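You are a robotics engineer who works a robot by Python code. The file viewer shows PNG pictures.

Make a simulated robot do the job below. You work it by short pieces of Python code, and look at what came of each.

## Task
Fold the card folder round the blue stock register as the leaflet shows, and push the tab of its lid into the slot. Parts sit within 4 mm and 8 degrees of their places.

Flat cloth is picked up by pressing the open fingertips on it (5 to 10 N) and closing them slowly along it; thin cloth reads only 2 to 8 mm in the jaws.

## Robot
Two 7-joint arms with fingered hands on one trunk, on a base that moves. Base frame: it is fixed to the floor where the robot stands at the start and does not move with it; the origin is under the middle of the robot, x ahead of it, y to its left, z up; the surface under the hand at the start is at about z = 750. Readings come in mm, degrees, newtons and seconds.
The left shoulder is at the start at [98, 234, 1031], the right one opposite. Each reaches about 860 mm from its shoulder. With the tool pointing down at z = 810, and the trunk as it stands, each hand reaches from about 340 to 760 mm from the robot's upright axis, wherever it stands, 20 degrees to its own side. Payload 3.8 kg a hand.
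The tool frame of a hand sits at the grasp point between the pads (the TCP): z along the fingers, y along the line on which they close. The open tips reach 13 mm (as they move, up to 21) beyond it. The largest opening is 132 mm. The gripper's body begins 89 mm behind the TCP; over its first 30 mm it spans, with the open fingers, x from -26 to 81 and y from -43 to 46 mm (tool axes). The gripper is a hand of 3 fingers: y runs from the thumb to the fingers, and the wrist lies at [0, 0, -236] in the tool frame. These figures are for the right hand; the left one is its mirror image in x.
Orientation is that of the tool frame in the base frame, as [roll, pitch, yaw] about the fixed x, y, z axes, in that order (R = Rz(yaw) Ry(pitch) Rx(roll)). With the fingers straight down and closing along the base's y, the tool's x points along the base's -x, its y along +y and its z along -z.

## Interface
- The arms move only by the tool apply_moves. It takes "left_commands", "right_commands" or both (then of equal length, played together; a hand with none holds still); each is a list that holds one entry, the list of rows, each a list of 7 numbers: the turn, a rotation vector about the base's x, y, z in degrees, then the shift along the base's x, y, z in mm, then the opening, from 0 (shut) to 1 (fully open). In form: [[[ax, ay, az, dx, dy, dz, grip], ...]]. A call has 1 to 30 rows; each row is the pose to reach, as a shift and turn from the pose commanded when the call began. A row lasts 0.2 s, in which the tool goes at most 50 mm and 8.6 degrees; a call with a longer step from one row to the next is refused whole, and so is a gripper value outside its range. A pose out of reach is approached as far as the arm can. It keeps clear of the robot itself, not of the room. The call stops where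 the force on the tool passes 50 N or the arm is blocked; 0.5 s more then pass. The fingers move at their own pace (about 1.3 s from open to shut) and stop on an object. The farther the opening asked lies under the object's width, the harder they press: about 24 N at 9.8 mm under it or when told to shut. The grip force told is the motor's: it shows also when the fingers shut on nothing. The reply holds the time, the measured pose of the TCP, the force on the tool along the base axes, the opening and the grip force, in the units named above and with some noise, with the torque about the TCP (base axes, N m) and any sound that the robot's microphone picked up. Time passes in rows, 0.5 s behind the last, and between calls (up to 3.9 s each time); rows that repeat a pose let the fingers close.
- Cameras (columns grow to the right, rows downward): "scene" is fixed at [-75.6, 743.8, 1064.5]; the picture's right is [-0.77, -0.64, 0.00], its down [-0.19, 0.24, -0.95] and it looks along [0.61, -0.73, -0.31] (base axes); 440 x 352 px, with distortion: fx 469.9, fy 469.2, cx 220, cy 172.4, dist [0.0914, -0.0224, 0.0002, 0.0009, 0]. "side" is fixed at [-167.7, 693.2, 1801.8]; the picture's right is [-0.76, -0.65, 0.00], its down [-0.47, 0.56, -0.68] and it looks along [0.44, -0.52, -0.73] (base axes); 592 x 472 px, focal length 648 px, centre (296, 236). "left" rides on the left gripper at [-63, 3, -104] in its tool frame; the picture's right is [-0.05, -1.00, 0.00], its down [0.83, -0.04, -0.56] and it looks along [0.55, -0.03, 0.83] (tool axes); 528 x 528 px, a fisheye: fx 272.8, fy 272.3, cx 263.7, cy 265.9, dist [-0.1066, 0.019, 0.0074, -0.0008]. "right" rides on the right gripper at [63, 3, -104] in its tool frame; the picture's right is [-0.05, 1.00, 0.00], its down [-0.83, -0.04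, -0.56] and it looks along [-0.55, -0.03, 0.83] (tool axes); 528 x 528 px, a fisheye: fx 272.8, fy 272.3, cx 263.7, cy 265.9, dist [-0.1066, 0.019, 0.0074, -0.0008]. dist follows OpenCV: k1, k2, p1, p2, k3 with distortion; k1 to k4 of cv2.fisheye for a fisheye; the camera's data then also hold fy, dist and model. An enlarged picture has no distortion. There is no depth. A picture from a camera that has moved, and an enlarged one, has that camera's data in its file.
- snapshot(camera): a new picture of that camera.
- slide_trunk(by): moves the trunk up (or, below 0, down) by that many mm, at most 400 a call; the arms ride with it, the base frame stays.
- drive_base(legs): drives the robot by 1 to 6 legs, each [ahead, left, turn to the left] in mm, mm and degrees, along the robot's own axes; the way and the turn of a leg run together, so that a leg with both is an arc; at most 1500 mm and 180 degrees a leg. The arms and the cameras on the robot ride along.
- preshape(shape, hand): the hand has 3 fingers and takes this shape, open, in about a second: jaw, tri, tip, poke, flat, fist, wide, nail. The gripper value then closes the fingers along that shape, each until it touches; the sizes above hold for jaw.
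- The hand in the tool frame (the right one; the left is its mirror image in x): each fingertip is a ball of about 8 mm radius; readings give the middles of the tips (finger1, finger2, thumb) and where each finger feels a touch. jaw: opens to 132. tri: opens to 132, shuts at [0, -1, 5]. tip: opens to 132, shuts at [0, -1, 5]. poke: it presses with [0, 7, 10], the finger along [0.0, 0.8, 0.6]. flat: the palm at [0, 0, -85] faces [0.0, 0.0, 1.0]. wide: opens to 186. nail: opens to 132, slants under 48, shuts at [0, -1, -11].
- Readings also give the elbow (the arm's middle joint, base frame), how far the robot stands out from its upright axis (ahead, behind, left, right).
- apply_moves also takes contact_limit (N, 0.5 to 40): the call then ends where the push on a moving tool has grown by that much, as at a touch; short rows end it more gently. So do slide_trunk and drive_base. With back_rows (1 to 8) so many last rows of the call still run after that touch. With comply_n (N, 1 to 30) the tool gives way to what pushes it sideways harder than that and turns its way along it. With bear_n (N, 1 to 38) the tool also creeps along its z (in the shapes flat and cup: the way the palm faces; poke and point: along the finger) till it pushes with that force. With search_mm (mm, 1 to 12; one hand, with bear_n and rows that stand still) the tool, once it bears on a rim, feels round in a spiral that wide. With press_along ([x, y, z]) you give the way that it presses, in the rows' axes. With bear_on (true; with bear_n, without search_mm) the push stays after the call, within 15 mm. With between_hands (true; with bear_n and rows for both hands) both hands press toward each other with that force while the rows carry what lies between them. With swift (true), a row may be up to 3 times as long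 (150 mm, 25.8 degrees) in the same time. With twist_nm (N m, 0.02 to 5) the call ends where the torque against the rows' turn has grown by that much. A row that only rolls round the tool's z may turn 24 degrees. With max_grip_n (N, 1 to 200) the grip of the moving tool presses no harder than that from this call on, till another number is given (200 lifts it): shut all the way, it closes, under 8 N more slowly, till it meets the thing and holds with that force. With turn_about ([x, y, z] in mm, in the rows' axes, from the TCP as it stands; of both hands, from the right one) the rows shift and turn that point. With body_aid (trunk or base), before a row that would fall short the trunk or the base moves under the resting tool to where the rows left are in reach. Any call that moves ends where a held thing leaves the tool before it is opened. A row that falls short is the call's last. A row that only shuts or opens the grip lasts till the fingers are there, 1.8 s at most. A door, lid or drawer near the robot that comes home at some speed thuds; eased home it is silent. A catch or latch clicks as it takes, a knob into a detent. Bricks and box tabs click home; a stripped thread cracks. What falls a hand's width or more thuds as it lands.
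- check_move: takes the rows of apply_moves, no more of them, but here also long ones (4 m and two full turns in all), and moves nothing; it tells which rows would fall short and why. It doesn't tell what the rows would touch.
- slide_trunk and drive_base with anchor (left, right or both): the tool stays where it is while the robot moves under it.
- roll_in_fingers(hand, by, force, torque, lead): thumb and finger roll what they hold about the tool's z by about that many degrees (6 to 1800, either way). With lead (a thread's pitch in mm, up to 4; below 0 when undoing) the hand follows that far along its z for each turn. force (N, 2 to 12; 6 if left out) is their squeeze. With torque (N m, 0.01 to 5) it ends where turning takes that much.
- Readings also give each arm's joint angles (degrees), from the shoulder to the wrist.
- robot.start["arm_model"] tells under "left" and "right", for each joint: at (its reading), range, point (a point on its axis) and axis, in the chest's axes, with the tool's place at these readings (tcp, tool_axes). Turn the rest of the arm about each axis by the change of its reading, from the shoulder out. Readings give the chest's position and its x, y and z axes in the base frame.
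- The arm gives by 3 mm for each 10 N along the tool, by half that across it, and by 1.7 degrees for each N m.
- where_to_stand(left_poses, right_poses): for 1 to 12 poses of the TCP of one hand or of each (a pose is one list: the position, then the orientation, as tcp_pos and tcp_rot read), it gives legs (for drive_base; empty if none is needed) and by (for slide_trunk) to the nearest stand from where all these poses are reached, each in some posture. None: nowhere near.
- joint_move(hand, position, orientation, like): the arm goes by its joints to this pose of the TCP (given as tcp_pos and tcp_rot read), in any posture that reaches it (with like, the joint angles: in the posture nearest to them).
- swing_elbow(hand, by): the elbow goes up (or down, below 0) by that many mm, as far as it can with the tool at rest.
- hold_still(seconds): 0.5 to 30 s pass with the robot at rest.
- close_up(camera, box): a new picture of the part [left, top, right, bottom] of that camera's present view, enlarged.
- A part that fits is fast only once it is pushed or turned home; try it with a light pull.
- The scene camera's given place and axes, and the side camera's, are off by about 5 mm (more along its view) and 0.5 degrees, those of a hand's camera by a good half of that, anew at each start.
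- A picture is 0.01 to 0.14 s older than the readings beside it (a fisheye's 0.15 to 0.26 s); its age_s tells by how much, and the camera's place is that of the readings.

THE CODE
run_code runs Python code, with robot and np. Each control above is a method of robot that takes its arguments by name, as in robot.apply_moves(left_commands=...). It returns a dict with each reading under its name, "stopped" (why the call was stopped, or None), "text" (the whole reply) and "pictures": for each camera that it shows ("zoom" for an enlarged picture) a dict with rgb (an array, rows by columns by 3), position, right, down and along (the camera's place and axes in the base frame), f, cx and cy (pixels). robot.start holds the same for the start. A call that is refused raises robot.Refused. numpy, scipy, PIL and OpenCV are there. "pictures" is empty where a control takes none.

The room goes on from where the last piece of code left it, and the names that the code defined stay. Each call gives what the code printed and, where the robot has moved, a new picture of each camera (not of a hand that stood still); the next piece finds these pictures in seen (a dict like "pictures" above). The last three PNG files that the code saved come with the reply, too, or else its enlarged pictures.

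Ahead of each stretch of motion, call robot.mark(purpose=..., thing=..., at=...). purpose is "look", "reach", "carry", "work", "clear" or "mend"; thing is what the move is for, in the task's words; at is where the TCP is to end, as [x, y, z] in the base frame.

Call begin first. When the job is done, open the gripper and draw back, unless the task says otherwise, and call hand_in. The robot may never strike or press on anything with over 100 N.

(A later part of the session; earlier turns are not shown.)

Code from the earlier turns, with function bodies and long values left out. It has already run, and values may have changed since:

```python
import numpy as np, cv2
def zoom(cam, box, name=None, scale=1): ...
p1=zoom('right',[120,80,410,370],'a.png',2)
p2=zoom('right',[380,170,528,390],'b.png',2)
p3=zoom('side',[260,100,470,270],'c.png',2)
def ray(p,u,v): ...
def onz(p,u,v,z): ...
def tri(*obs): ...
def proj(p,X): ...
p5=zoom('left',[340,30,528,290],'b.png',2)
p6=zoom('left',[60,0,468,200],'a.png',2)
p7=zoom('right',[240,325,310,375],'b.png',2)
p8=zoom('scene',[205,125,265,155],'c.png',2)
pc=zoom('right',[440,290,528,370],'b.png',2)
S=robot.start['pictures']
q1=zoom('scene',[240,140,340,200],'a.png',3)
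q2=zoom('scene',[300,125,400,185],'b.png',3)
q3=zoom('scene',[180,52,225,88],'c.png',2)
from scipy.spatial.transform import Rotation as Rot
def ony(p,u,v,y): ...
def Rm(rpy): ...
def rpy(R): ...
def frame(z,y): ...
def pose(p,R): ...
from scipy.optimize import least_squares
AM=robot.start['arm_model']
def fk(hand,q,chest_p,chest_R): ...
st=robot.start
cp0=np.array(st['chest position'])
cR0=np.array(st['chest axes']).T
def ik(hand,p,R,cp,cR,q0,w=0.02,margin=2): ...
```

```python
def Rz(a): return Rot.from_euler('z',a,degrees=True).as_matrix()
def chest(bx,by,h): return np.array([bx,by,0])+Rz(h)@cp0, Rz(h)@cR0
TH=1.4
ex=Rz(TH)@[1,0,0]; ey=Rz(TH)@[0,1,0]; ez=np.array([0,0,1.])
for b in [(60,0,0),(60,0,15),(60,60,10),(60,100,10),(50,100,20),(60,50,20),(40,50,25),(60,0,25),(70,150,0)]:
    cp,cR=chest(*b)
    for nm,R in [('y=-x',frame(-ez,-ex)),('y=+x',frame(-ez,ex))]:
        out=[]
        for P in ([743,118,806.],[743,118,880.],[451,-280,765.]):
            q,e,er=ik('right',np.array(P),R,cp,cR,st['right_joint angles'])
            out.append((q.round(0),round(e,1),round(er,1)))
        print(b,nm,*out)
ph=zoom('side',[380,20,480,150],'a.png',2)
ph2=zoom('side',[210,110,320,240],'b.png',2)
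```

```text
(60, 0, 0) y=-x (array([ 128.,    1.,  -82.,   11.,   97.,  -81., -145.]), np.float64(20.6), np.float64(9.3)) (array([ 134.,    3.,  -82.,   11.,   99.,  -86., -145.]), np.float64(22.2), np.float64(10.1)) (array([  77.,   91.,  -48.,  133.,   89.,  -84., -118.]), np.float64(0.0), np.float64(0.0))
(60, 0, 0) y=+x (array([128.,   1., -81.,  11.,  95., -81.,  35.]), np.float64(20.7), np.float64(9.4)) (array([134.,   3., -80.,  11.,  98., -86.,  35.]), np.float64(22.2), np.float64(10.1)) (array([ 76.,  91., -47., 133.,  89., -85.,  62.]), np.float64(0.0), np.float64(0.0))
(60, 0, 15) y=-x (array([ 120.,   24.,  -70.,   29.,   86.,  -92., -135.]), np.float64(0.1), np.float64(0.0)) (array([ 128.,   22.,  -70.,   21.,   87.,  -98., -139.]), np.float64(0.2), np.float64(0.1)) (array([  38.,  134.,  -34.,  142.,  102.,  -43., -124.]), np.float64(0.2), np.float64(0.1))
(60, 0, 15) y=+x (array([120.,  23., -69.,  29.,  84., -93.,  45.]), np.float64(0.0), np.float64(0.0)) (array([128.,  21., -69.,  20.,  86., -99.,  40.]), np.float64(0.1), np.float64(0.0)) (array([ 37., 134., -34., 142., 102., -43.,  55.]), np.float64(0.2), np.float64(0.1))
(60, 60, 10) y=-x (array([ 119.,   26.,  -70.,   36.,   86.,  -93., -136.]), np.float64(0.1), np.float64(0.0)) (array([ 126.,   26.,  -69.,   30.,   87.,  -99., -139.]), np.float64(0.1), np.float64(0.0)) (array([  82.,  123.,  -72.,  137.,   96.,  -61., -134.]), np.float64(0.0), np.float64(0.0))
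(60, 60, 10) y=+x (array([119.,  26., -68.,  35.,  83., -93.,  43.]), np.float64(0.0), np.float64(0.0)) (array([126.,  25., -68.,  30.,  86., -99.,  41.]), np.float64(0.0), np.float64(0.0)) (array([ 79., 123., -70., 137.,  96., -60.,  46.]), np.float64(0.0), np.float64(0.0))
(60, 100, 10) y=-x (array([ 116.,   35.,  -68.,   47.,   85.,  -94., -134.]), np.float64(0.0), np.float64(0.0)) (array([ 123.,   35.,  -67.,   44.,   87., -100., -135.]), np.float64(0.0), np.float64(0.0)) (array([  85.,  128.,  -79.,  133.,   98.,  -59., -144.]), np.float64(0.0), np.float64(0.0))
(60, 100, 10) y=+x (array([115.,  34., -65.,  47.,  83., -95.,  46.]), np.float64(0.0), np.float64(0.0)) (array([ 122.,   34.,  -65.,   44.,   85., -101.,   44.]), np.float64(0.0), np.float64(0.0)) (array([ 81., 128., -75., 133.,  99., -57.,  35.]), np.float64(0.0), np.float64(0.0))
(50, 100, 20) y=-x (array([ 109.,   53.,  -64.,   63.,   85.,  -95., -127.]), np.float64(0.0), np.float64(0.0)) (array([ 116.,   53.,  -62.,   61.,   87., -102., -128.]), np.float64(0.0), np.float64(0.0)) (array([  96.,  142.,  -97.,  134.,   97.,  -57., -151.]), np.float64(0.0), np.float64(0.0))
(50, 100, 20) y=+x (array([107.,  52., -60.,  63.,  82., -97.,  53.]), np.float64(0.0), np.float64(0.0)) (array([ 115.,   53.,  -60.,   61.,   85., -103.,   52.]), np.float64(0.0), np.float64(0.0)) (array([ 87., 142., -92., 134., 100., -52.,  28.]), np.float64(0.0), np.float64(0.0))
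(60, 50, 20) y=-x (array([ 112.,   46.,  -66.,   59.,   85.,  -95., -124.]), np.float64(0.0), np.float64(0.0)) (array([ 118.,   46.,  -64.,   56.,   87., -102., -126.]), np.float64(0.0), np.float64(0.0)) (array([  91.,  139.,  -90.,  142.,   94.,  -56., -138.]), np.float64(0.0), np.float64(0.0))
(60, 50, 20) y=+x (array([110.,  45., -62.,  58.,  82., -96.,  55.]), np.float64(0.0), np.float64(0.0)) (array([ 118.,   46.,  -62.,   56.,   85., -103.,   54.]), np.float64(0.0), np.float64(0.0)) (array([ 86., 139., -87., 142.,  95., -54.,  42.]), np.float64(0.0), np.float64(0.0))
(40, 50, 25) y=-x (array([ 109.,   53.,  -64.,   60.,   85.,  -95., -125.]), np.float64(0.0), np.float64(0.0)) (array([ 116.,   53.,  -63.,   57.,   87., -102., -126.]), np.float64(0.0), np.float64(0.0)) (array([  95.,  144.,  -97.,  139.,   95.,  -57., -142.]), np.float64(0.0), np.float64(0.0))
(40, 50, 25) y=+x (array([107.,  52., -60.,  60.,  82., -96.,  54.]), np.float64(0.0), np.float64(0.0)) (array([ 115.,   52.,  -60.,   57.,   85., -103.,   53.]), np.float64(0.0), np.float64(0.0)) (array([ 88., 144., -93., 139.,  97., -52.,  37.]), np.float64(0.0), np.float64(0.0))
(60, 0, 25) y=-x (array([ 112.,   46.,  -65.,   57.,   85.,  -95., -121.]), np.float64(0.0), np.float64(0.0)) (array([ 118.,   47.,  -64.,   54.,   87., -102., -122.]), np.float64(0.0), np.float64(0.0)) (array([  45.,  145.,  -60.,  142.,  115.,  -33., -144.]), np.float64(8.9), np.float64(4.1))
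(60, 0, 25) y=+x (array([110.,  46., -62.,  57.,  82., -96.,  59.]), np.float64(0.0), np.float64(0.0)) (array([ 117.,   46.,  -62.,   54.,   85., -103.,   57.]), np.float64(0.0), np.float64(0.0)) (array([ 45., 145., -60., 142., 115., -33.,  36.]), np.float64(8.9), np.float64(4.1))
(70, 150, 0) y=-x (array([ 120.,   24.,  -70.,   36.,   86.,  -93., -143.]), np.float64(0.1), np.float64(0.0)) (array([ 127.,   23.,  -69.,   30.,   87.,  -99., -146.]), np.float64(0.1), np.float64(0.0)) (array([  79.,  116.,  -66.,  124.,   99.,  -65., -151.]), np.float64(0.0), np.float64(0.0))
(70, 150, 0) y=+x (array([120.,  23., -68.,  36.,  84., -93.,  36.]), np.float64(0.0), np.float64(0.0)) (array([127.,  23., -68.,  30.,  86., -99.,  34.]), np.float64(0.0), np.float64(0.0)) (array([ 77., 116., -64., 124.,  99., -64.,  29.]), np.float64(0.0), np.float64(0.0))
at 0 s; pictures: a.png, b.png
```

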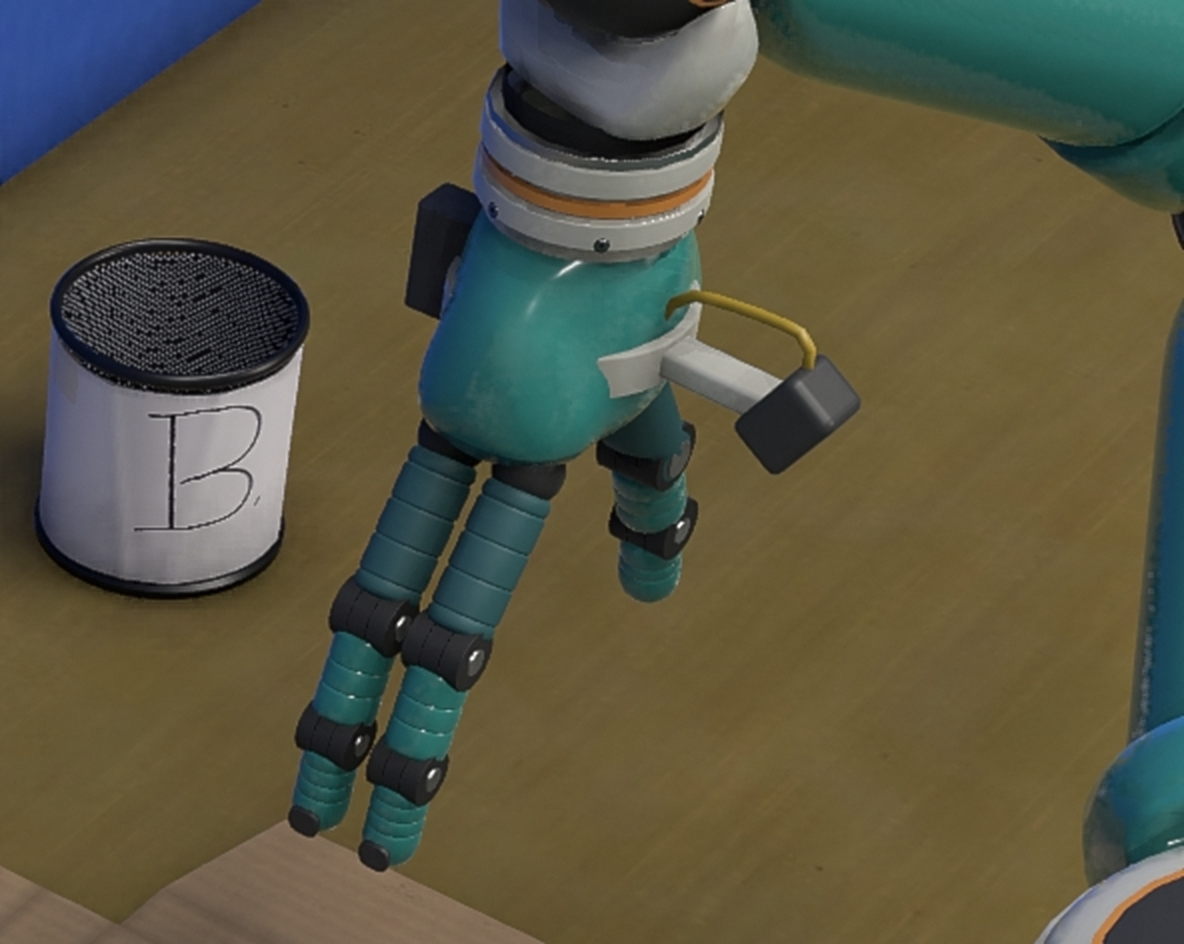

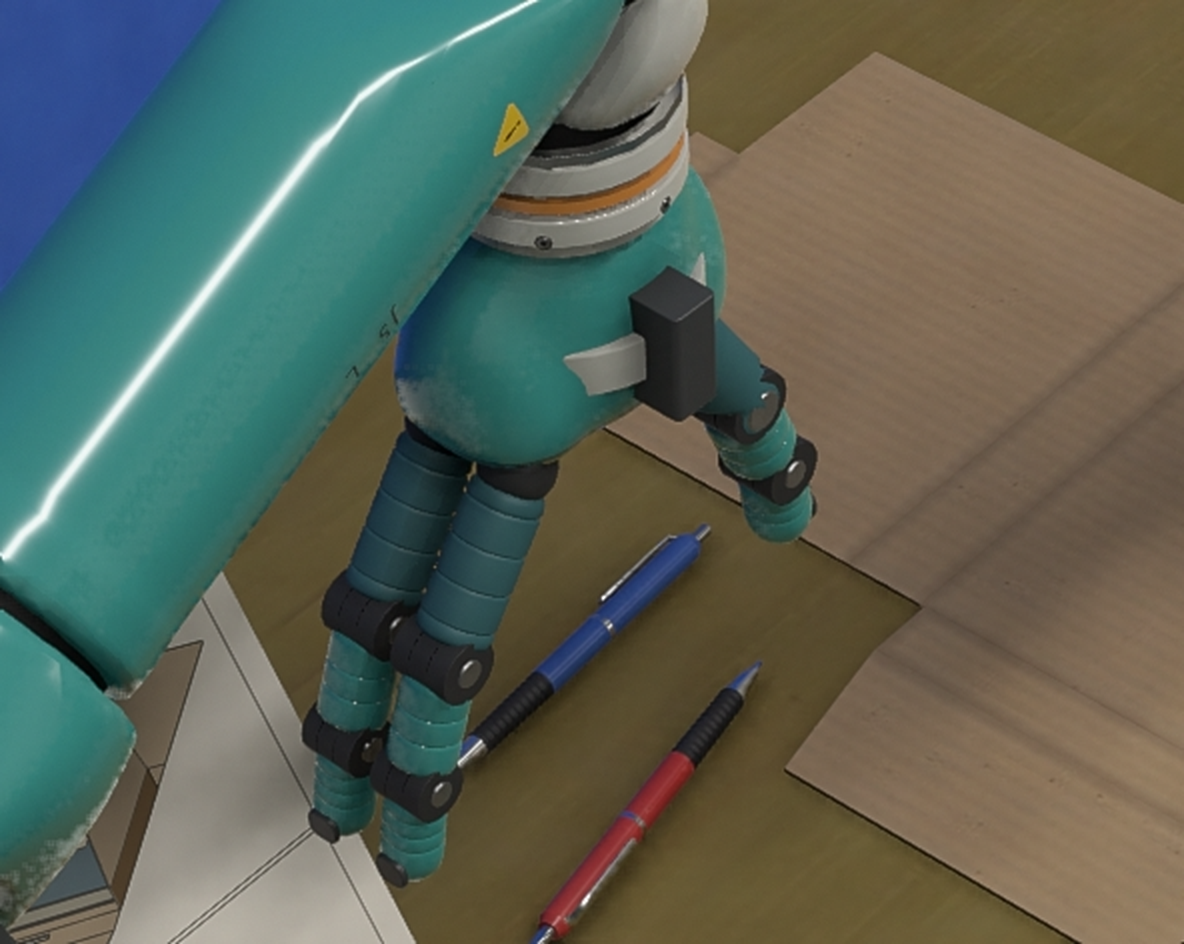

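```python
for k,uv,z in [('bin bottom',(805,290),0),('bin bottom2',(830,240),0),('bin rim',(890,290),300),('bin rim2',(1020,170),300),('bin rim3',(930,210),300),('stool seat',(50,168),460),('stool seat2',(228,375),460),('stool foot',(285,250),0),('stool foot2',(300,366),0),
   ('foot r',(565,298),0),('foot r2',(568,205),0),('foot l',(658,292),0),('knee',(590,280),520),('knee2',(720,275),520)]:
    print(k,onz(p2,uv[0]/2,uv[1]/2,z))
for uv in [(0,524),(400,530),(1050,541)]: print('edge left cam',onz(p6,uv[0]/2,uv[1]/2,750))
for b in [(0,0,35),(20,40,28),(30,60,25),(25,50,25)]:
    cp,cR=chest(*b)
    R=frame(-ez,-ex)
    for P in ([743,118,806.],[743,118,880.],[690,20,900.]):
        q,e,er=ik('right',np.array(P),R,cp,cR,st['right_joint angles'])
        print(b,P,q.round(0),round(e,1),round(er,1),fk('right',q,cp,cR)[2][3])
    print('  L',fk('left',st['left_joint angles'],cp,cR)[0],'R',fk('right',st['right_joint angles'],cp,cR)[0])
```

```text
bin bottom [126.5 655.    0. ]
bin bottom2 [ 15.  667.1   0. ]
bin rim [178.  611.7 300. ]
bin rim2 [  6.8 738.2 300. ]
bin rim3 [ 52.  601.2 300. ]
stool seat [  -25.1 -1036.2   460. ]
stool seat2 [ 266.  -955.7  460. ]
stool foot [  -52.3 -1013.8     0. ]
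stool foot2 [  243.8 -1138.3     0. ]
foot r [ 104.5 -139.2    0. ]
foot r2 [ -96.1 -136.9    0. ]
foot l [105.9 169.5   0. ]
knee [ 164.2 -158.6  520. ]
knee2 [169.7  65.5 520. ]
edge left cam [228.5 951.4 750. ]
edge left cam [249.  295.9 750. ]
edge left cam [ 281.4 -827.8  750. ]
(0, 0, 35) [743, 118, 806.0] [ 108.   58.  -63.   51.   85.  -94. -129.] 0.0 0.0 [ 537.8  -99.  1023.1]
(0, 0, 35) [743, 118, 880.0] [ 115.   58.  -63.   48.   86. -101. -131.] 0.0 0.0 [ 535.1  -89.7 1059.8]
(0, 0, 35) [690, 20, 900.0] [ 102.   79.  -50.   81.   91. -106. -120.] 0.0 0.0 [ 528.5 -217.7 1053.3]
  L [300.7 321.6 985.6] R [ 439.6  -31.1 1013.4]
(20, 40, 28) [743, 118, 806.0] [ 109.   54.  -64.   55.   85.  -94. -128.] 0.0 0.0 [ 541.2 -101.9 1021.6]
(20, 40, 28) [743, 118, 880.0] [ 116.   54.  -63.   52.   86. -102. -130.] 0.0 0.0 [ 539.2  -93.3 1058.2]
(20, 40, 28) [690, 20, 900.0] [ 104.   74.  -51.   83.   91. -107. -120.] 0.0 0.0 [ 526.9 -215.7 1050.6]
  L [357.6 322.6 985.6] R [ 452.5  -44.4 1013.4]
(30, 60, 25) [743, 118, 806.0] [ 109.   53.  -64.   58.   85.  -95. -128.] 0.0 0.0 [ 542.9 -103.4 1020.6]
(30, 60, 25) [743, 118, 880.0] [ 116.   53.  -63.   55.   86. -102. -129.] 0.0 0.0 [ 541.4  -95.  1057.1]
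(30, 60, 25) [690, 20, 900.0] [ 105.   73.  -51.   84.   91. -107. -121.] 0.0 0.0 [ 525.5 -214.4 1049.6]
  L [381.9 324.5 985.6] R [ 457.5  -47.  1013.4]
(25, 50, 25) [743, 118, 806.0] [ 110.   51.  -65.   53.   85.  -94. -129.] 0.0 0.0 [ 537.2  -98.3 1022.4]
(25, 50, 25) [743, 118, 880.0] [ 118.   51.  -64.   50.   86. -101. -131.] 0.0 0.0 [ 535.1  -89.6 1059.6]
(25, 50, 25) [690, 20, 900.0] [ 106.   71.  -52.   81.   90. -107. -121.] 0.0 0.0 [ 523.9 -213.5 1050.4]
  L [376.9 314.5 985.6] R [ 452.5  -57.  1013.4]
at 0 s; pictures: none, as the robot has not moved
```

```python
from scipy.spatial.transform import Slerp
from scipy.interpolate import PchipInterpolator
last=dict(robot.start)
cmd={}; grip={'left':1.0,'right':1.0}
def upd(r):
    for k,v in r.items():
        if k not in('pictures',): last[k]=v
    return r
def meas(h): return np.array(last[h+'_tcp_pos'],float), Rm(last[h+'_tcp_rot'])
def sync(*hs):
    for h in hs or ('left','right'): cmd[h]=meas(h)
def brief(r,hs=('left','right')):
    print('t',r.get('clock'),'stopped:',r.get('stopped'))
    for h in hs:
        if h+'_tcp_pos' in r:
            print(' ',h,r[h+'_tcp_pos'],r[h+'_tcp_rot'],'F',r[h+'_contact_force'],'open',r[h+'_opening'],'gf',r[h+'_grip_force'],'tips',r[h+'_fingertips'],'q',r[h+'_joint angles'])
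    known=('clock','left_','right_','trunk travel','robot x','stands out','chest')
    for l in r['text'].split('\n'):
        if not l.startswith(known) or 'touch' in l or 'feel' in l: print('  |',l)
def torows(h,wps):
    p0,R0=cmd[h]
    return [[*map(float,np.degrees(Rot.from_matrix(R@R0.T).as_rotvec())),*map(float,np.array(p)-p0),float(np.clip(g,0,1))] for p,R,g in wps]
def go(left=None,right=None,quiet=False,**kw):
    a={}; W={'left':left,'right':right}
    n=max(len(w) for w in W.values() if w)
    for h,w in W.items():
        if w:
            W[h]=w=list(w)+[w[-1]]*(n-len(w)); a[h+'_commands']=[torows(h,w)]
    r=upd(robot.apply_moves(**a,**kw))
    for h,w in W.items():
        if w:
            grip[h]=w[-1][2]
            if r['stopped'] or 'bear_n' in kw or 'comply_n' in kw: sync(h)
            else: cmd[h]=(np.array(w[-1][0],float),w[-1][1])
    if not quiet: brief(r,[h for h in W if W[h]])
    return r
def check(left=None,right=None):
    a={}; W={'left':left,'right':right}
    n=max(len(w) for w in W.values() if w)
    for h,w in W.items():
        if w: a[h+'_commands']=[torows(h,list(w)+[w[-1]]*(n-len(w)))]
    r=robot.check_move(**a); print(r['text']); return r
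def path(h,keys,v=35,w=7,n=None,start=None,ease=True):
    """smooth path from the commanded pose through keys [(p,R,g)]"""
    K=[start or (cmd[h][0],cmd[h][1],grip[h])]+list(keys)
    P=np.array([k[0] for k in K],float); Rs=Rot.from_matrix([k[1] for k in K]); G=np.array([k[2] for k in K],float)
    d=[max(np.linalg.norm(P[i+1]-P[i])/v, np.degrees((Rs[i+1]*Rs[i].inv()).magnitude())/w, abs(G[i+1]-G[i])/0.15,1e-3) for i in range(len(K)-1)]
    s=np.r_[0,np.cumsum(d)]
    N=n or max(1,int(np.ceil(s[-1]*(1.2 if ease else 1))))
    u=np.arange(1,N+1)/N
    if ease and N>3:
        a=0.17; f=np.where(u<a,u*u/(2*a),np.where(u>1-a,(1-a)-(1-u)**2/(2*a),u-a/2))/(1-a); u=f
    t=np.clip(u*s[-1],0,s[-1])
    Pi=PchipInterpolator(s,P)(t) if len(K)>2 else P[0]+np.outer(t/s[-1],P[1]-P[0])
    Ri=Slerp(s,Rs)(t).as_matrix(); Gi=np.interp(t,s,G)
    return [(Pi[i],Ri[i],Gi[i]) for i in range(N)]
robot.mark(purpose='reach',thing='blue stock register',at=[743,118,806])
r=upd(robot.drive_base(legs=[[20,40,28]])); print(r['text'])
r=upd(robot.preshape(shape='wide',hand='right')); sync(); brief(r)
```

```text
clock: 2.1
left_tcp_pos: [347.9, 325.7, 986.1]
left_tcp_rot: [-179.9, 0.0, -152.1]
left_contact_force: [-0.7, 0.3, 0.1]
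left_ft_torque: [-0.02, 0.0, 0.0]
left_opening: 131.8
left_grip_force: 0.1
left_shape: jaw
left_fingertips: [[-12.2, 73.5, 5.0], [11.3, 74.1, 5.3], [0.7, -74.5, 3.5]]
left_joint angles: [120.5, 54.0, -47.3, 109.1, -71.7, 115.2, -1.9]
left_elbow: [189.7, 541.3, 1086.2]
right_tcp_pos: [441.6, -41.9, 1014.7]
right_tcp_rot: [179.9, 0.1, -152.1]
right_contact_force: [0.2, 0.5, 0.3]
right_ft_torque: [-0.02, 0.01, 0.0]
right_opening: 131.9
right_grip_force: 0.1
right_shape: jaw
right_fingertips: [[11.4, 74.0, 5.2], [-11.8, 74.3, 4.7], [-0.2, -75.5, 3.4]]
right_joint angles: [107.1, 93.9, -29.2, 126.4, 127.3, -115.2, -18.6]
right_elbow: [459.0, -303.8, 1108.4]
trunk travel left (down, up): [-325.0, 157.0]
robot x, y, heading: [9.3, 45.7, 28.0]
stands out: [517.0, 283.0, 426.0, 586.0]
chest position: [54.6, 67.0, 1024.9]
chest axes: [[0.7589, 0.3997, -0.5141], [-0.466, 0.8848, -0.0001], [0.4548, 0.2397, 0.8577]]
t 3.0 stopped: None
  left [347.8, 325.7, 986.2] [-179.9, 0.0, -152.1] F [0.7, -0.2, -0.2] open 131.8 gf 0.0 tips [[-12.2, 73.5, 5.0], [11.3, 74.1, 5.3], [0.7, -74.5, 3.5]] q [120.5, 53.9, -47.3, 109.1, -71.7, 115.2, -1.9]
  right [441.6, -41.9, 1014.7] [179.9, 0.1, -152.1] F [-0.5, -0.1, -0.2] open 183.8 gf 0.0 tips [[12.0, 100.1, -10.7], [-12.1, 100.4, -11.0], [0.0, -102.1, -16.4]] q [107.1, 94.0, -29.2, 126.4, 127.3, -115.2, -18.6]
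at 3 s; pictures: scene, right, left, side
```

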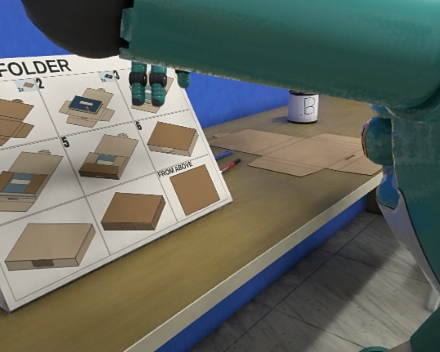

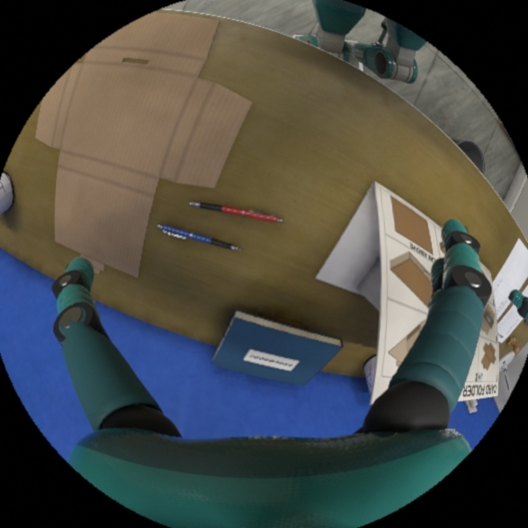

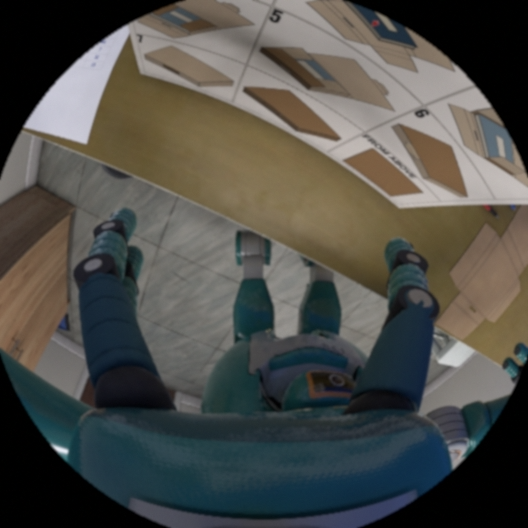

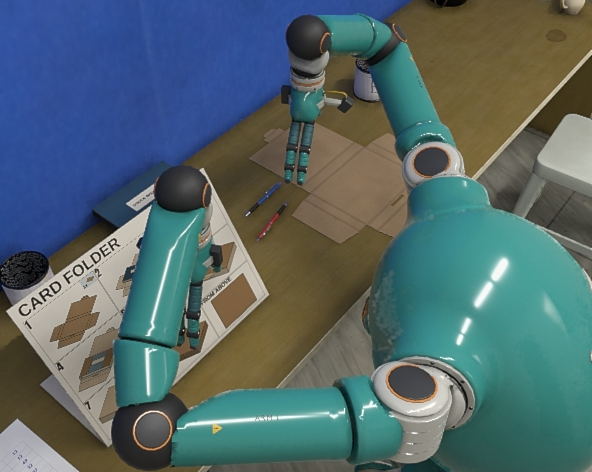

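```python
b1=zoom('right',[200,280,360,400],'a.png',2)
b2=zoom('right',[30,10,290,290],'b.png',2)
b3=zoom('side',[80,140,200,240],'c.png',2)
for q in (b1,b2,b3): print(q['f'],q['cx'],q['cy'],q['rgb'].shape,q['position'])
```

```text
759.3 204.9 19.0 (528, 528, 3) [ 383.6  -68.1 1117.5]
228.1 489.0 489.0 (528, 528, 3) [ 383.6  -68.1 1117.5]
3060.5 1032.3 453.1 (472, 592, 3) [-167.7  693.2 1801.8]
at 3 s; pictures: a.png, b.png, c.png
```

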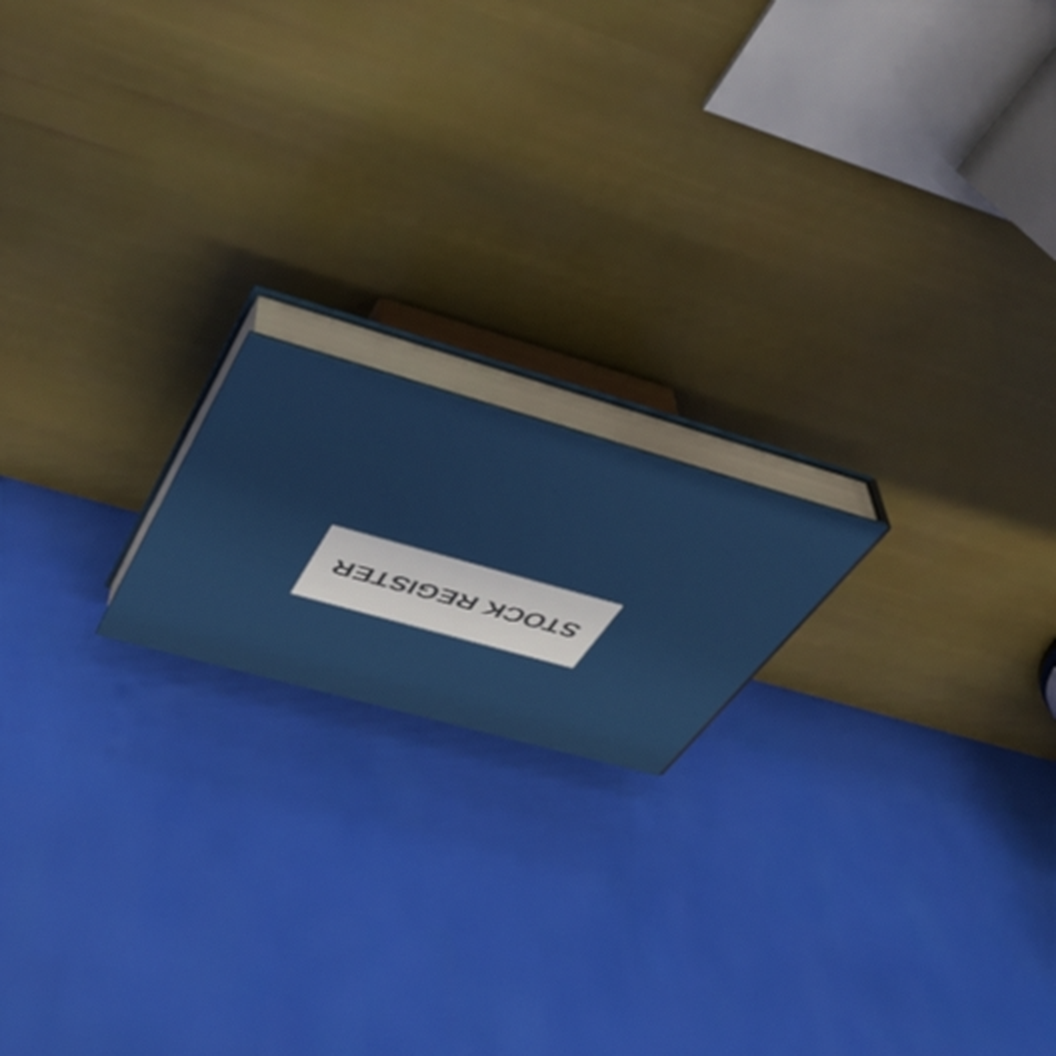

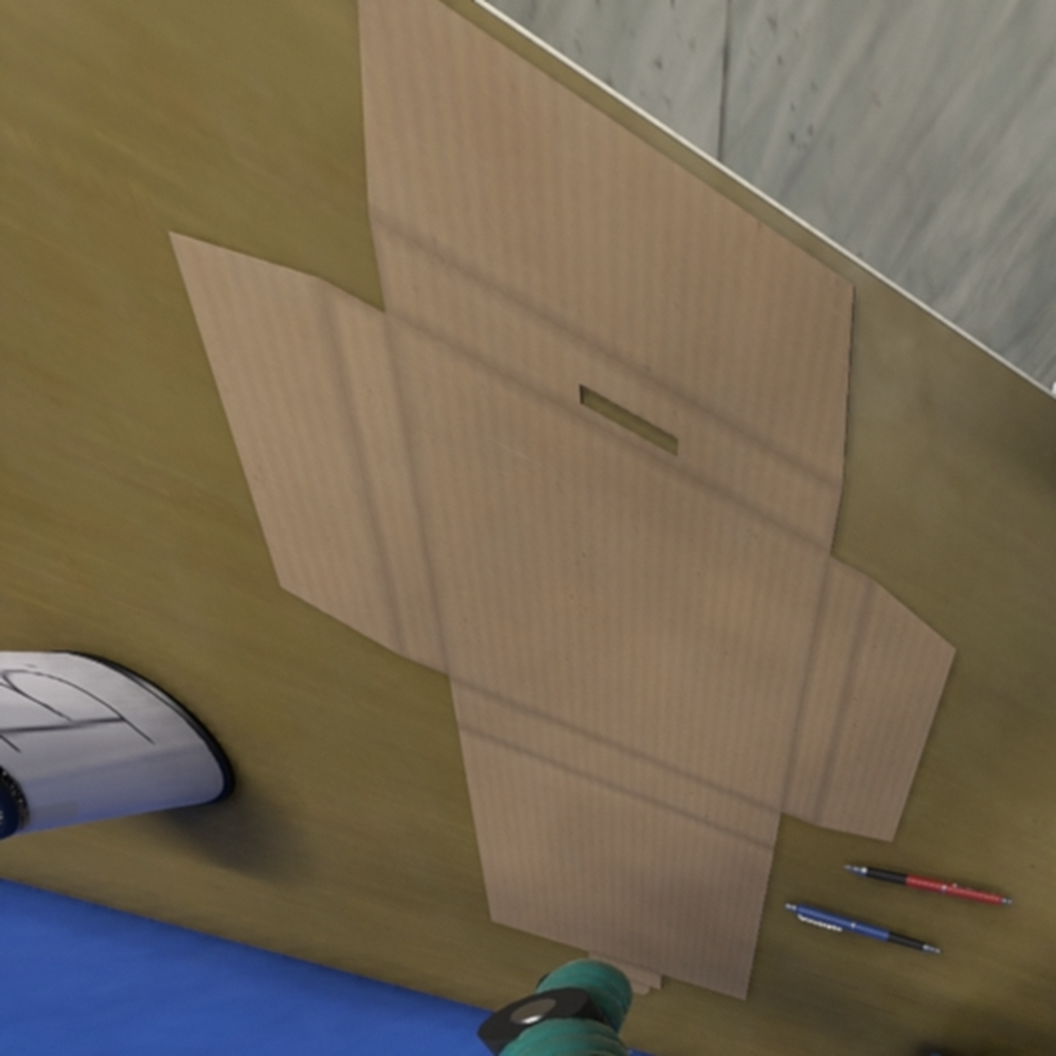

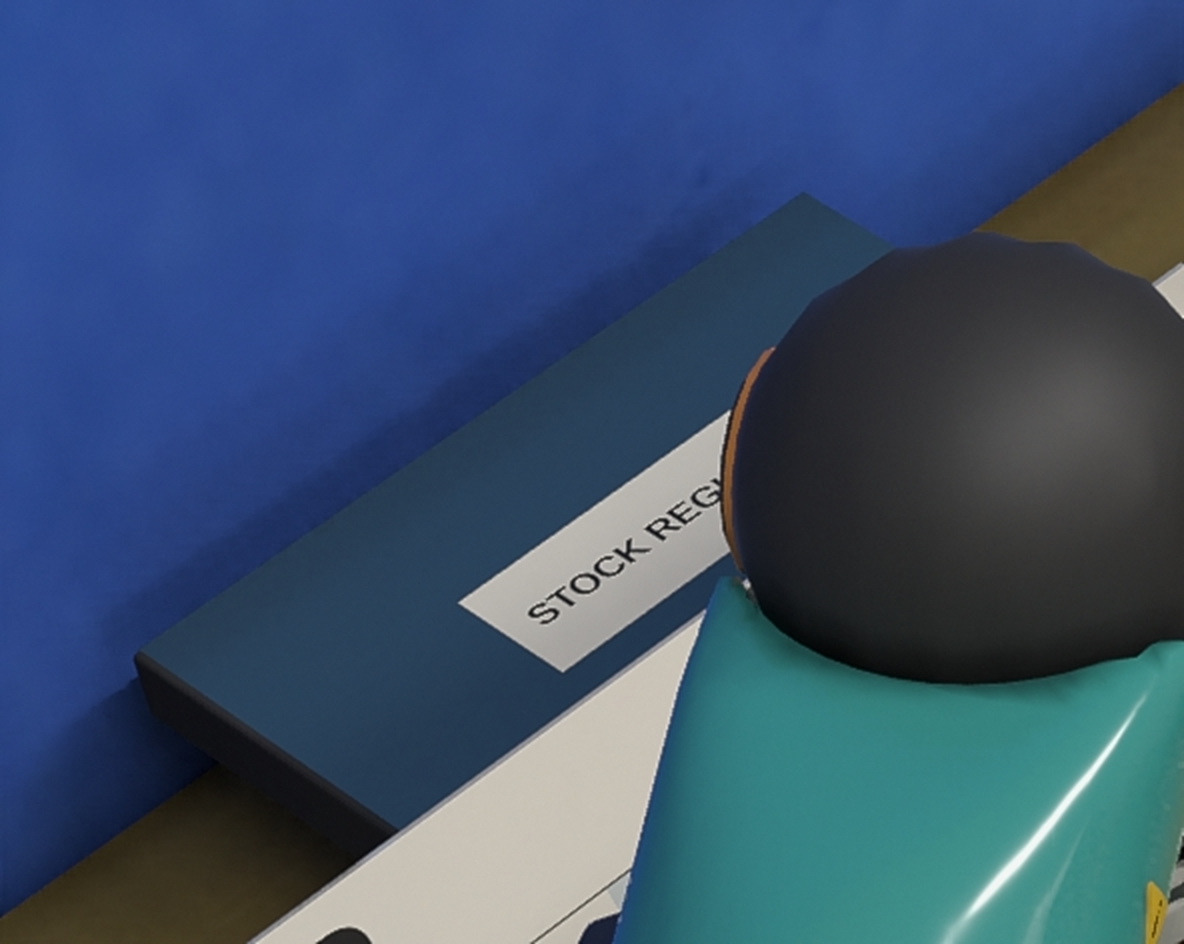

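```python
OBS=[]
def add(p,cam,shot,s,d):
    for k,uv in d.items(): OBS.append(({a:b for a,b in p.items() if a!='rgb'},cam,shot,k,uv[0]/s,uv[1]/s))
add(p1,'right','r0',2,dict(F_l=(706,253),F_r=(293,291),Fc_l=(716,410),Fc_r=(305,445),b_fl=(713,474),b_fr=(318,503),b_bl=(689,716),b_br=(378,736),Dc_l=(687,752),Dc_r=(387,772),D_l=(674,905),D_r=(421,917),
  Lc_f=(762,471),Lc_b=(733,711),L_f=(864,485),L_b=(819,693),Rc_f=(272,508),Rc_b=(335,736),R_f=(181,536),R_b=(253,727),so_l=(555,461),si_l=(555,474),so_r=(468,467),si_r=(469,481)))
add(p7,'right','r0',2,dict(T0_r=(288,456),T0_l=(723,435),T1_r=(299,544),T1_l=(724,523),G0_r=(366,541),G0_l=(657,526),G1_r=(404,598),G1_l=(627,587)))
add(pc,'right','r0',2,dict(K_fl_t=(534,97),K_fl_b=(516,81)))
add(p5,'left','l0',2,dict(b_bl=(516,630),b_br=(870,643),L_b=(366,651),L_f=(301,866),R_b=(978,675),R_f=(787,880),b_fl=(399,886),b_fr=(668,893),K_fr_b=(332,35)))
add(p3,'side','s',2,dict(b_fl=(603,695),b_fr=(893,412),b_bl=(288,518),b_br=(594,262),L_f=(451,800),L_b=(185,644),R_f=(969,303),F_r=(1075,526),D_r=(253,95),si_l=(735,585),si_r=(797,525),Lc_f=(562,732),Rc_f=(922,384)))
add(b3,'side','s',2,dict(K_bl_t=(136,654),K_br_t=(804,192)))
add(q1,'scene','c',3,dict(L_b=(97,459),L_f=(808,611),b_fl=(1121,500),b_bl=(303,337),b_br=(893,106),R_b=(1125,39)))
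add(q2,'scene','c',3,dict(R_f=(957,329),b_fr=(853,426),F_l=(947,794),si_l=(590,587),si_r=(698,530)))
add(p8,'scene','c',2,dict(D_r=(628,189),T0_l=(197,320),T1_l=(118,306),T1_r=(322,245),T0_r=(400,259)))
add(b1,'right','r1',2,dict(K_fr_t=(250,332),K_fr_b=(255,287),K_fl_t=(889,526),K_fl_b=(875,478),K_bl_t=(663,773),K_br_t=(97,632)))
add(b2,'right','r1',2,dict(F_l=(854,286),Fc_l=(843,483),Fc_r=(371,211),b_fl=(831,554),b_fr=(385,313),b_bl=(780,814),b_br=(450,675),D_l=(747,999),D_r=(492,920),L_f=(955,650),L_b=(892,841),R_f=(169,232),R_b=(280,585),
   so_l=(678,440),si_l=(677,455),so_r=(581,384),si_r=(580,403)))
PAR=dict(x=451,y=-280,th=1.4,z=752,a=80.5,b=109,sw=27,sf=58,se=68,fw=31.5,ff=68,fe=98,dw=32.5,dl=164,de=110,t1=20,tw=32,g1=14,gw=22,ge=17,s0=5,s1=12,sl=24,
   kx=743,ky=118,kth=1.4,kz=818,ka=74,kb=104,kh=24)
def model(P):
    a,b=P['a'],P['b']; L={}
    for s,n in ((1,'l'),(-1,'r')):
        L['b_f'+n]=(-a,s*b); L['b_b'+n]=(a,s*b)
        L['Fc_'+n]=(-a-P['fw'],s*b); L['F_'+n]=(-a-P['fw']-P['ff'],s*P['fe'])
        L['Dc_'+n]=(a+P['dw'],s*P['de']); d=a+P['dw']+P['dl']; L['D_'+n]=(d,s*P['de'])
        L['T0_'+n]=(d,s*P['tw']); L['T1_'+n]=(d+P['t1'],s*P['tw']); L['G0_'+n]=(d+P['t1'],s*P['gw']); L['G1_'+n]=(d+P['t1']+P['g1'],s*P['ge'])
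        L['si_'+n]=(-a-P['s0'],s*P['sl']); L['so_'+n]=(-a-P['s1'],s*P['sl'])
        N=n.upper()
        for t,m in ((-1,'f'),(1,'b')):
            L[N+'c_'+m]=(t*(a-1),s*(b+P['sw'])); L[N+'_'+m]=(t*P['se'],s*(b+P['sw']+P['sf']))
    R=Rz(P['th']); W={k:np.array([P['x'],P['y'],P['z']])+R@[v[0],v[1],0] for k,v in L.items()}
    R=Rz(P['kth'])
    for t,m in ((-1,'f'),(1,'b')):
        for s,n in ((1,'l'),(-1,'r')):
            for u,o in ((0,'t'),(-1,'b')):
                W['K_'+m+n+'_'+o]=np.array([P['kx'],P['ky'],P['kz']])+R@[t*P['ka'],s*P['kb'],u*P['kh']]
    return W
def corr(p,e):
    C=np.column_stack([p['right'],p['down'],p['along']]); q={a:b for a,b in p.items()}
    q['position']=np.array(p['position'])+C@e[:3]; C2=C@Rot.from_rotvec(np.radians(e[3:6])).as_matrix()
    q['right'],q['down'],q['along']=C2.T; return q
CAMS=['right','left','side','scene']
def bundle(PAR,OBS,model,extra=None,verbose=True):
    names=list(PAR); shots=sorted({o[2] for o in OBS if o[1] in('left','right')})
    x0=np.r_[[PAR[k] for k in names],np.zeros(24+6*len(shots))]
    n=len(names)
    def unpack(x):
        return dict(zip(names,x[:n])),{c:x[n+6*i:n+6*i+6] for i,c in enumerate(CAMS)},{s:x[n+24+6*i:n+30+6*i] for i,s in enumerate(shots)}
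    def f(x):
        P,E,Sx=unpack(x); W=model(P); r=[]; cache={}
        for p,cam,shot,k,u,v in OBS:
            if (cam,shot) not in cache: cache[cam,shot]=corr(p,E[cam]+Sx.get(shot,0))
            c=cache[cam,shot]; q=dict(p); q.update({a:c[a] for a in('position','right','down','along')})
            sig=np.hypot(0.7,0.25*p['f']/np.linalg.norm(W[k]-c['position']))
            r+=list((proj(q,W[k])-[u,v])/sig)
        for c in CAMS:
            s=(1.7,1.7,2.5,.2,.2,.2) if c in('left','right') else (3,3,6,.3,.3,.3)
            r+=list(E[c]/s)
        for s in shots: r+=list(Sx[s]/[.5,.5,.5,.08,.08,.08])
        if extra: r+=list(extra(P))
        return np.array(r)
    s=least_squares(f,x0,loss='soft_l1',f_scale=2)
    P,E,Sx=unpack(s.x); sd=np.sqrt(np.diag(np.linalg.pinv(s.jac.T@s.jac)))
    if verbose:
        print({k:(round(float(P[k]),1),round(float(sd[i]),1)) for i,k in enumerate(names)})
        for c in E: print(c,np.round(E[c],2).tolist())
        print('rms',np.sqrt(np.mean(s.fun**2)),[(o[2],o[3],s.fun[2*i:2*i+2].round(1).tolist()) for i,o in enumerate(OBS) if np.abs(s.fun[2*i:2*i+2]).max()>2.5])
    return P,E
PAR,ERR=bundle(PAR,OBS,model)
def cc(p,cam): return corr(p,ERR[cam])
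Zt=PAR['z']-2
print('wall',onz(cc(b1,'right'),0,476/2,Zt),onz(cc(b1,'right'),135/2,511/2,Zt),onz(cc(b1,'right'),755/2,681/2,Zt),onz(cc(b1,'right'),1050/2,758/2,Zt),onz(cc(b3,'side'),0,918/2,Zt),onz(cc(b3,'side'),1184/2,83/2,Zt))
print('block',onz(cc(b1,'right'),381/2,298/2,Zt),onz(cc(b1,'right'),672/2,389/2,Zt))
W=model(PAR); print({k:v for k,v in W.items() if k.startswith('K') and k.endswith('t')})
```

```text
{'x': (450.1, 1.6), 'y': (-280.9, 1.5), 'th': (1.2, 0.1), 'z': (750.5, 2.0), 'a': (80.8, 0.3), 'b': (109.9, 0.4), 'sw': (27.5, 0.5), 'sf': (57.7, 0.5), 'se': (67.9, 0.3), 'fw': (30.8, 0.4), 'ff': (67.7, 0.5), 'fe': (97.8, 0.5), 'dw': (32.5, 1.1), 'dl': (165.1, 1.3), 'de': (109.9, 0.5), 't1': (19.8, 0.3), 'tw': (32.0, 0.2), 'g1': (13.9, 0.4), 'gw': (21.8, 0.2), 'ge': (16.9, 0.2), 's0': (6.0, 0.3), 's1': (12.6, 0.4), 'sl': (23.7, 0.2), 'kx': (744.6, 2.2), 'ky': (122.6, 1.5), 'kth': (1.6, 0.2), 'kz': (813.1, 2.1), 'ka': (72.9, 0.4), 'kb': (103.6, 0.4), 'kh': (18.4, 0.5)}
right [-0.14, -0.45, 1.64, 0.1, -0.05, 0.01]
left [-0.3, 1.18, -3.21, -0.0, -0.01, 0.04]
side [-2.93, 0.56, -1.86, -0.21, -0.02, -0.1]
scene [5.97, 3.05, -1.67, -0.11, 0.22, 0.29]
rms 0.7121838034863694 [('s', 'b_br', [-2.6, 0.3]), ('s', 'Rc_f', [1.7, -2.6]), ('c', 'b_br', [-3.5, 0.2])]
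wall [840.3 -19.9 748.5] [838.2  30.5 748.5] [832.5 292.9 748.5] [827.  436.3 748.5] [831.7 272.7 748.5] [ 841.8 -119.4  748.5]
block [703.7  69.1 748.5] [700.6 177.3 748.5]
{'K_fl_t': array([668.9, 224.2, 813.1]), 'K_fr_t': array([674.6,  17. , 813.1]), 'K_bl_t': array([814.6, 228.2, 813.1]), 'K_br_t': array([820.4,  21. , 813.1])}
at 3 s; pictures: none, as the robot has not moved
```

```python
def Rdown(deg): # tool down, tool y toward this heading
    return frame([0,0,-1],[np.cos(np.radians(deg)),np.sin(np.radians(deg)),0])
Rg=Rdown(181.6)
w=path('right',[([620,-15,945],Rdown(160),0.88),([728,122,850],Rg,0.86)],v=38)
print(len(w)); c=check(right=w)
```

```text
14
every row is in reach
right fingertips at the last pose, as now bent (base frame): [[628.0, 107.0, 860.0], [627.0, 131.0, 860.0], [829.0, 125.0, 865.0]]
at 3 s; pictures: scene, side
```

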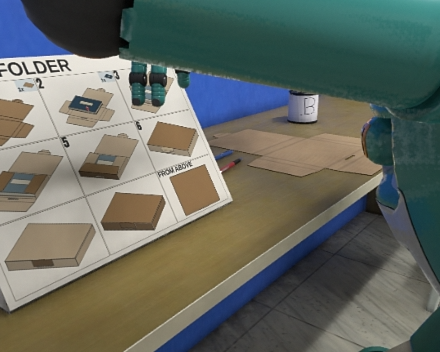

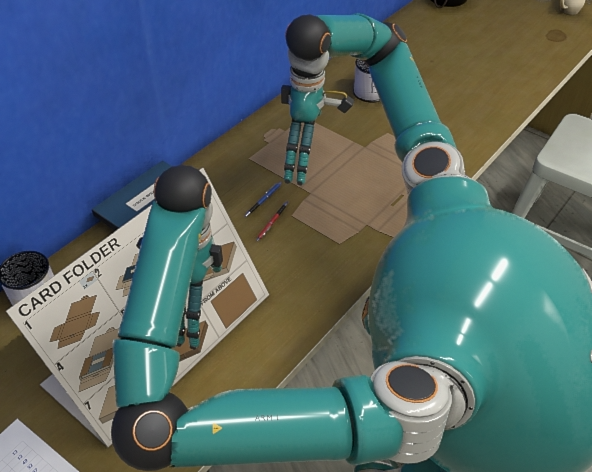

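```python
robot.mark(purpose='reach',thing='blue stock register',at=[728,122,850])
w=path('right',[([620,-15,945],Rdown(160),0.86),([728,122,850],Rg,0.86)],v=38)
r=go(right=w)
g1=zoom('right',[20,20,280,400],'a.png',2)
g2=zoom('side',[110,110,210,210],'b.png',2)
print(g1['f'],g1['cx'],g1['cy'])
```

```text
t 6.2 stopped: None
  right [728.1, 121.4, 848.5] [-179.9, 0.0, -88.5] F [-1.0, 0.2, -0.8] open 157.0 gf 0.0 tips [[12.3, 88.5, -3.0], [-12.8, 87.4, -2.4], [-0.6, -89.0, -3.8]] q [109.9, 53.4, -57.4, 55.3, 81.4, -100.8, -128.2]
  | right joints allow a turn about the tool's z of: [300.0, -40.0]
123.1 263.8 263.8
at 6 s; pictures: scene, right, side, a.png, b.png
```

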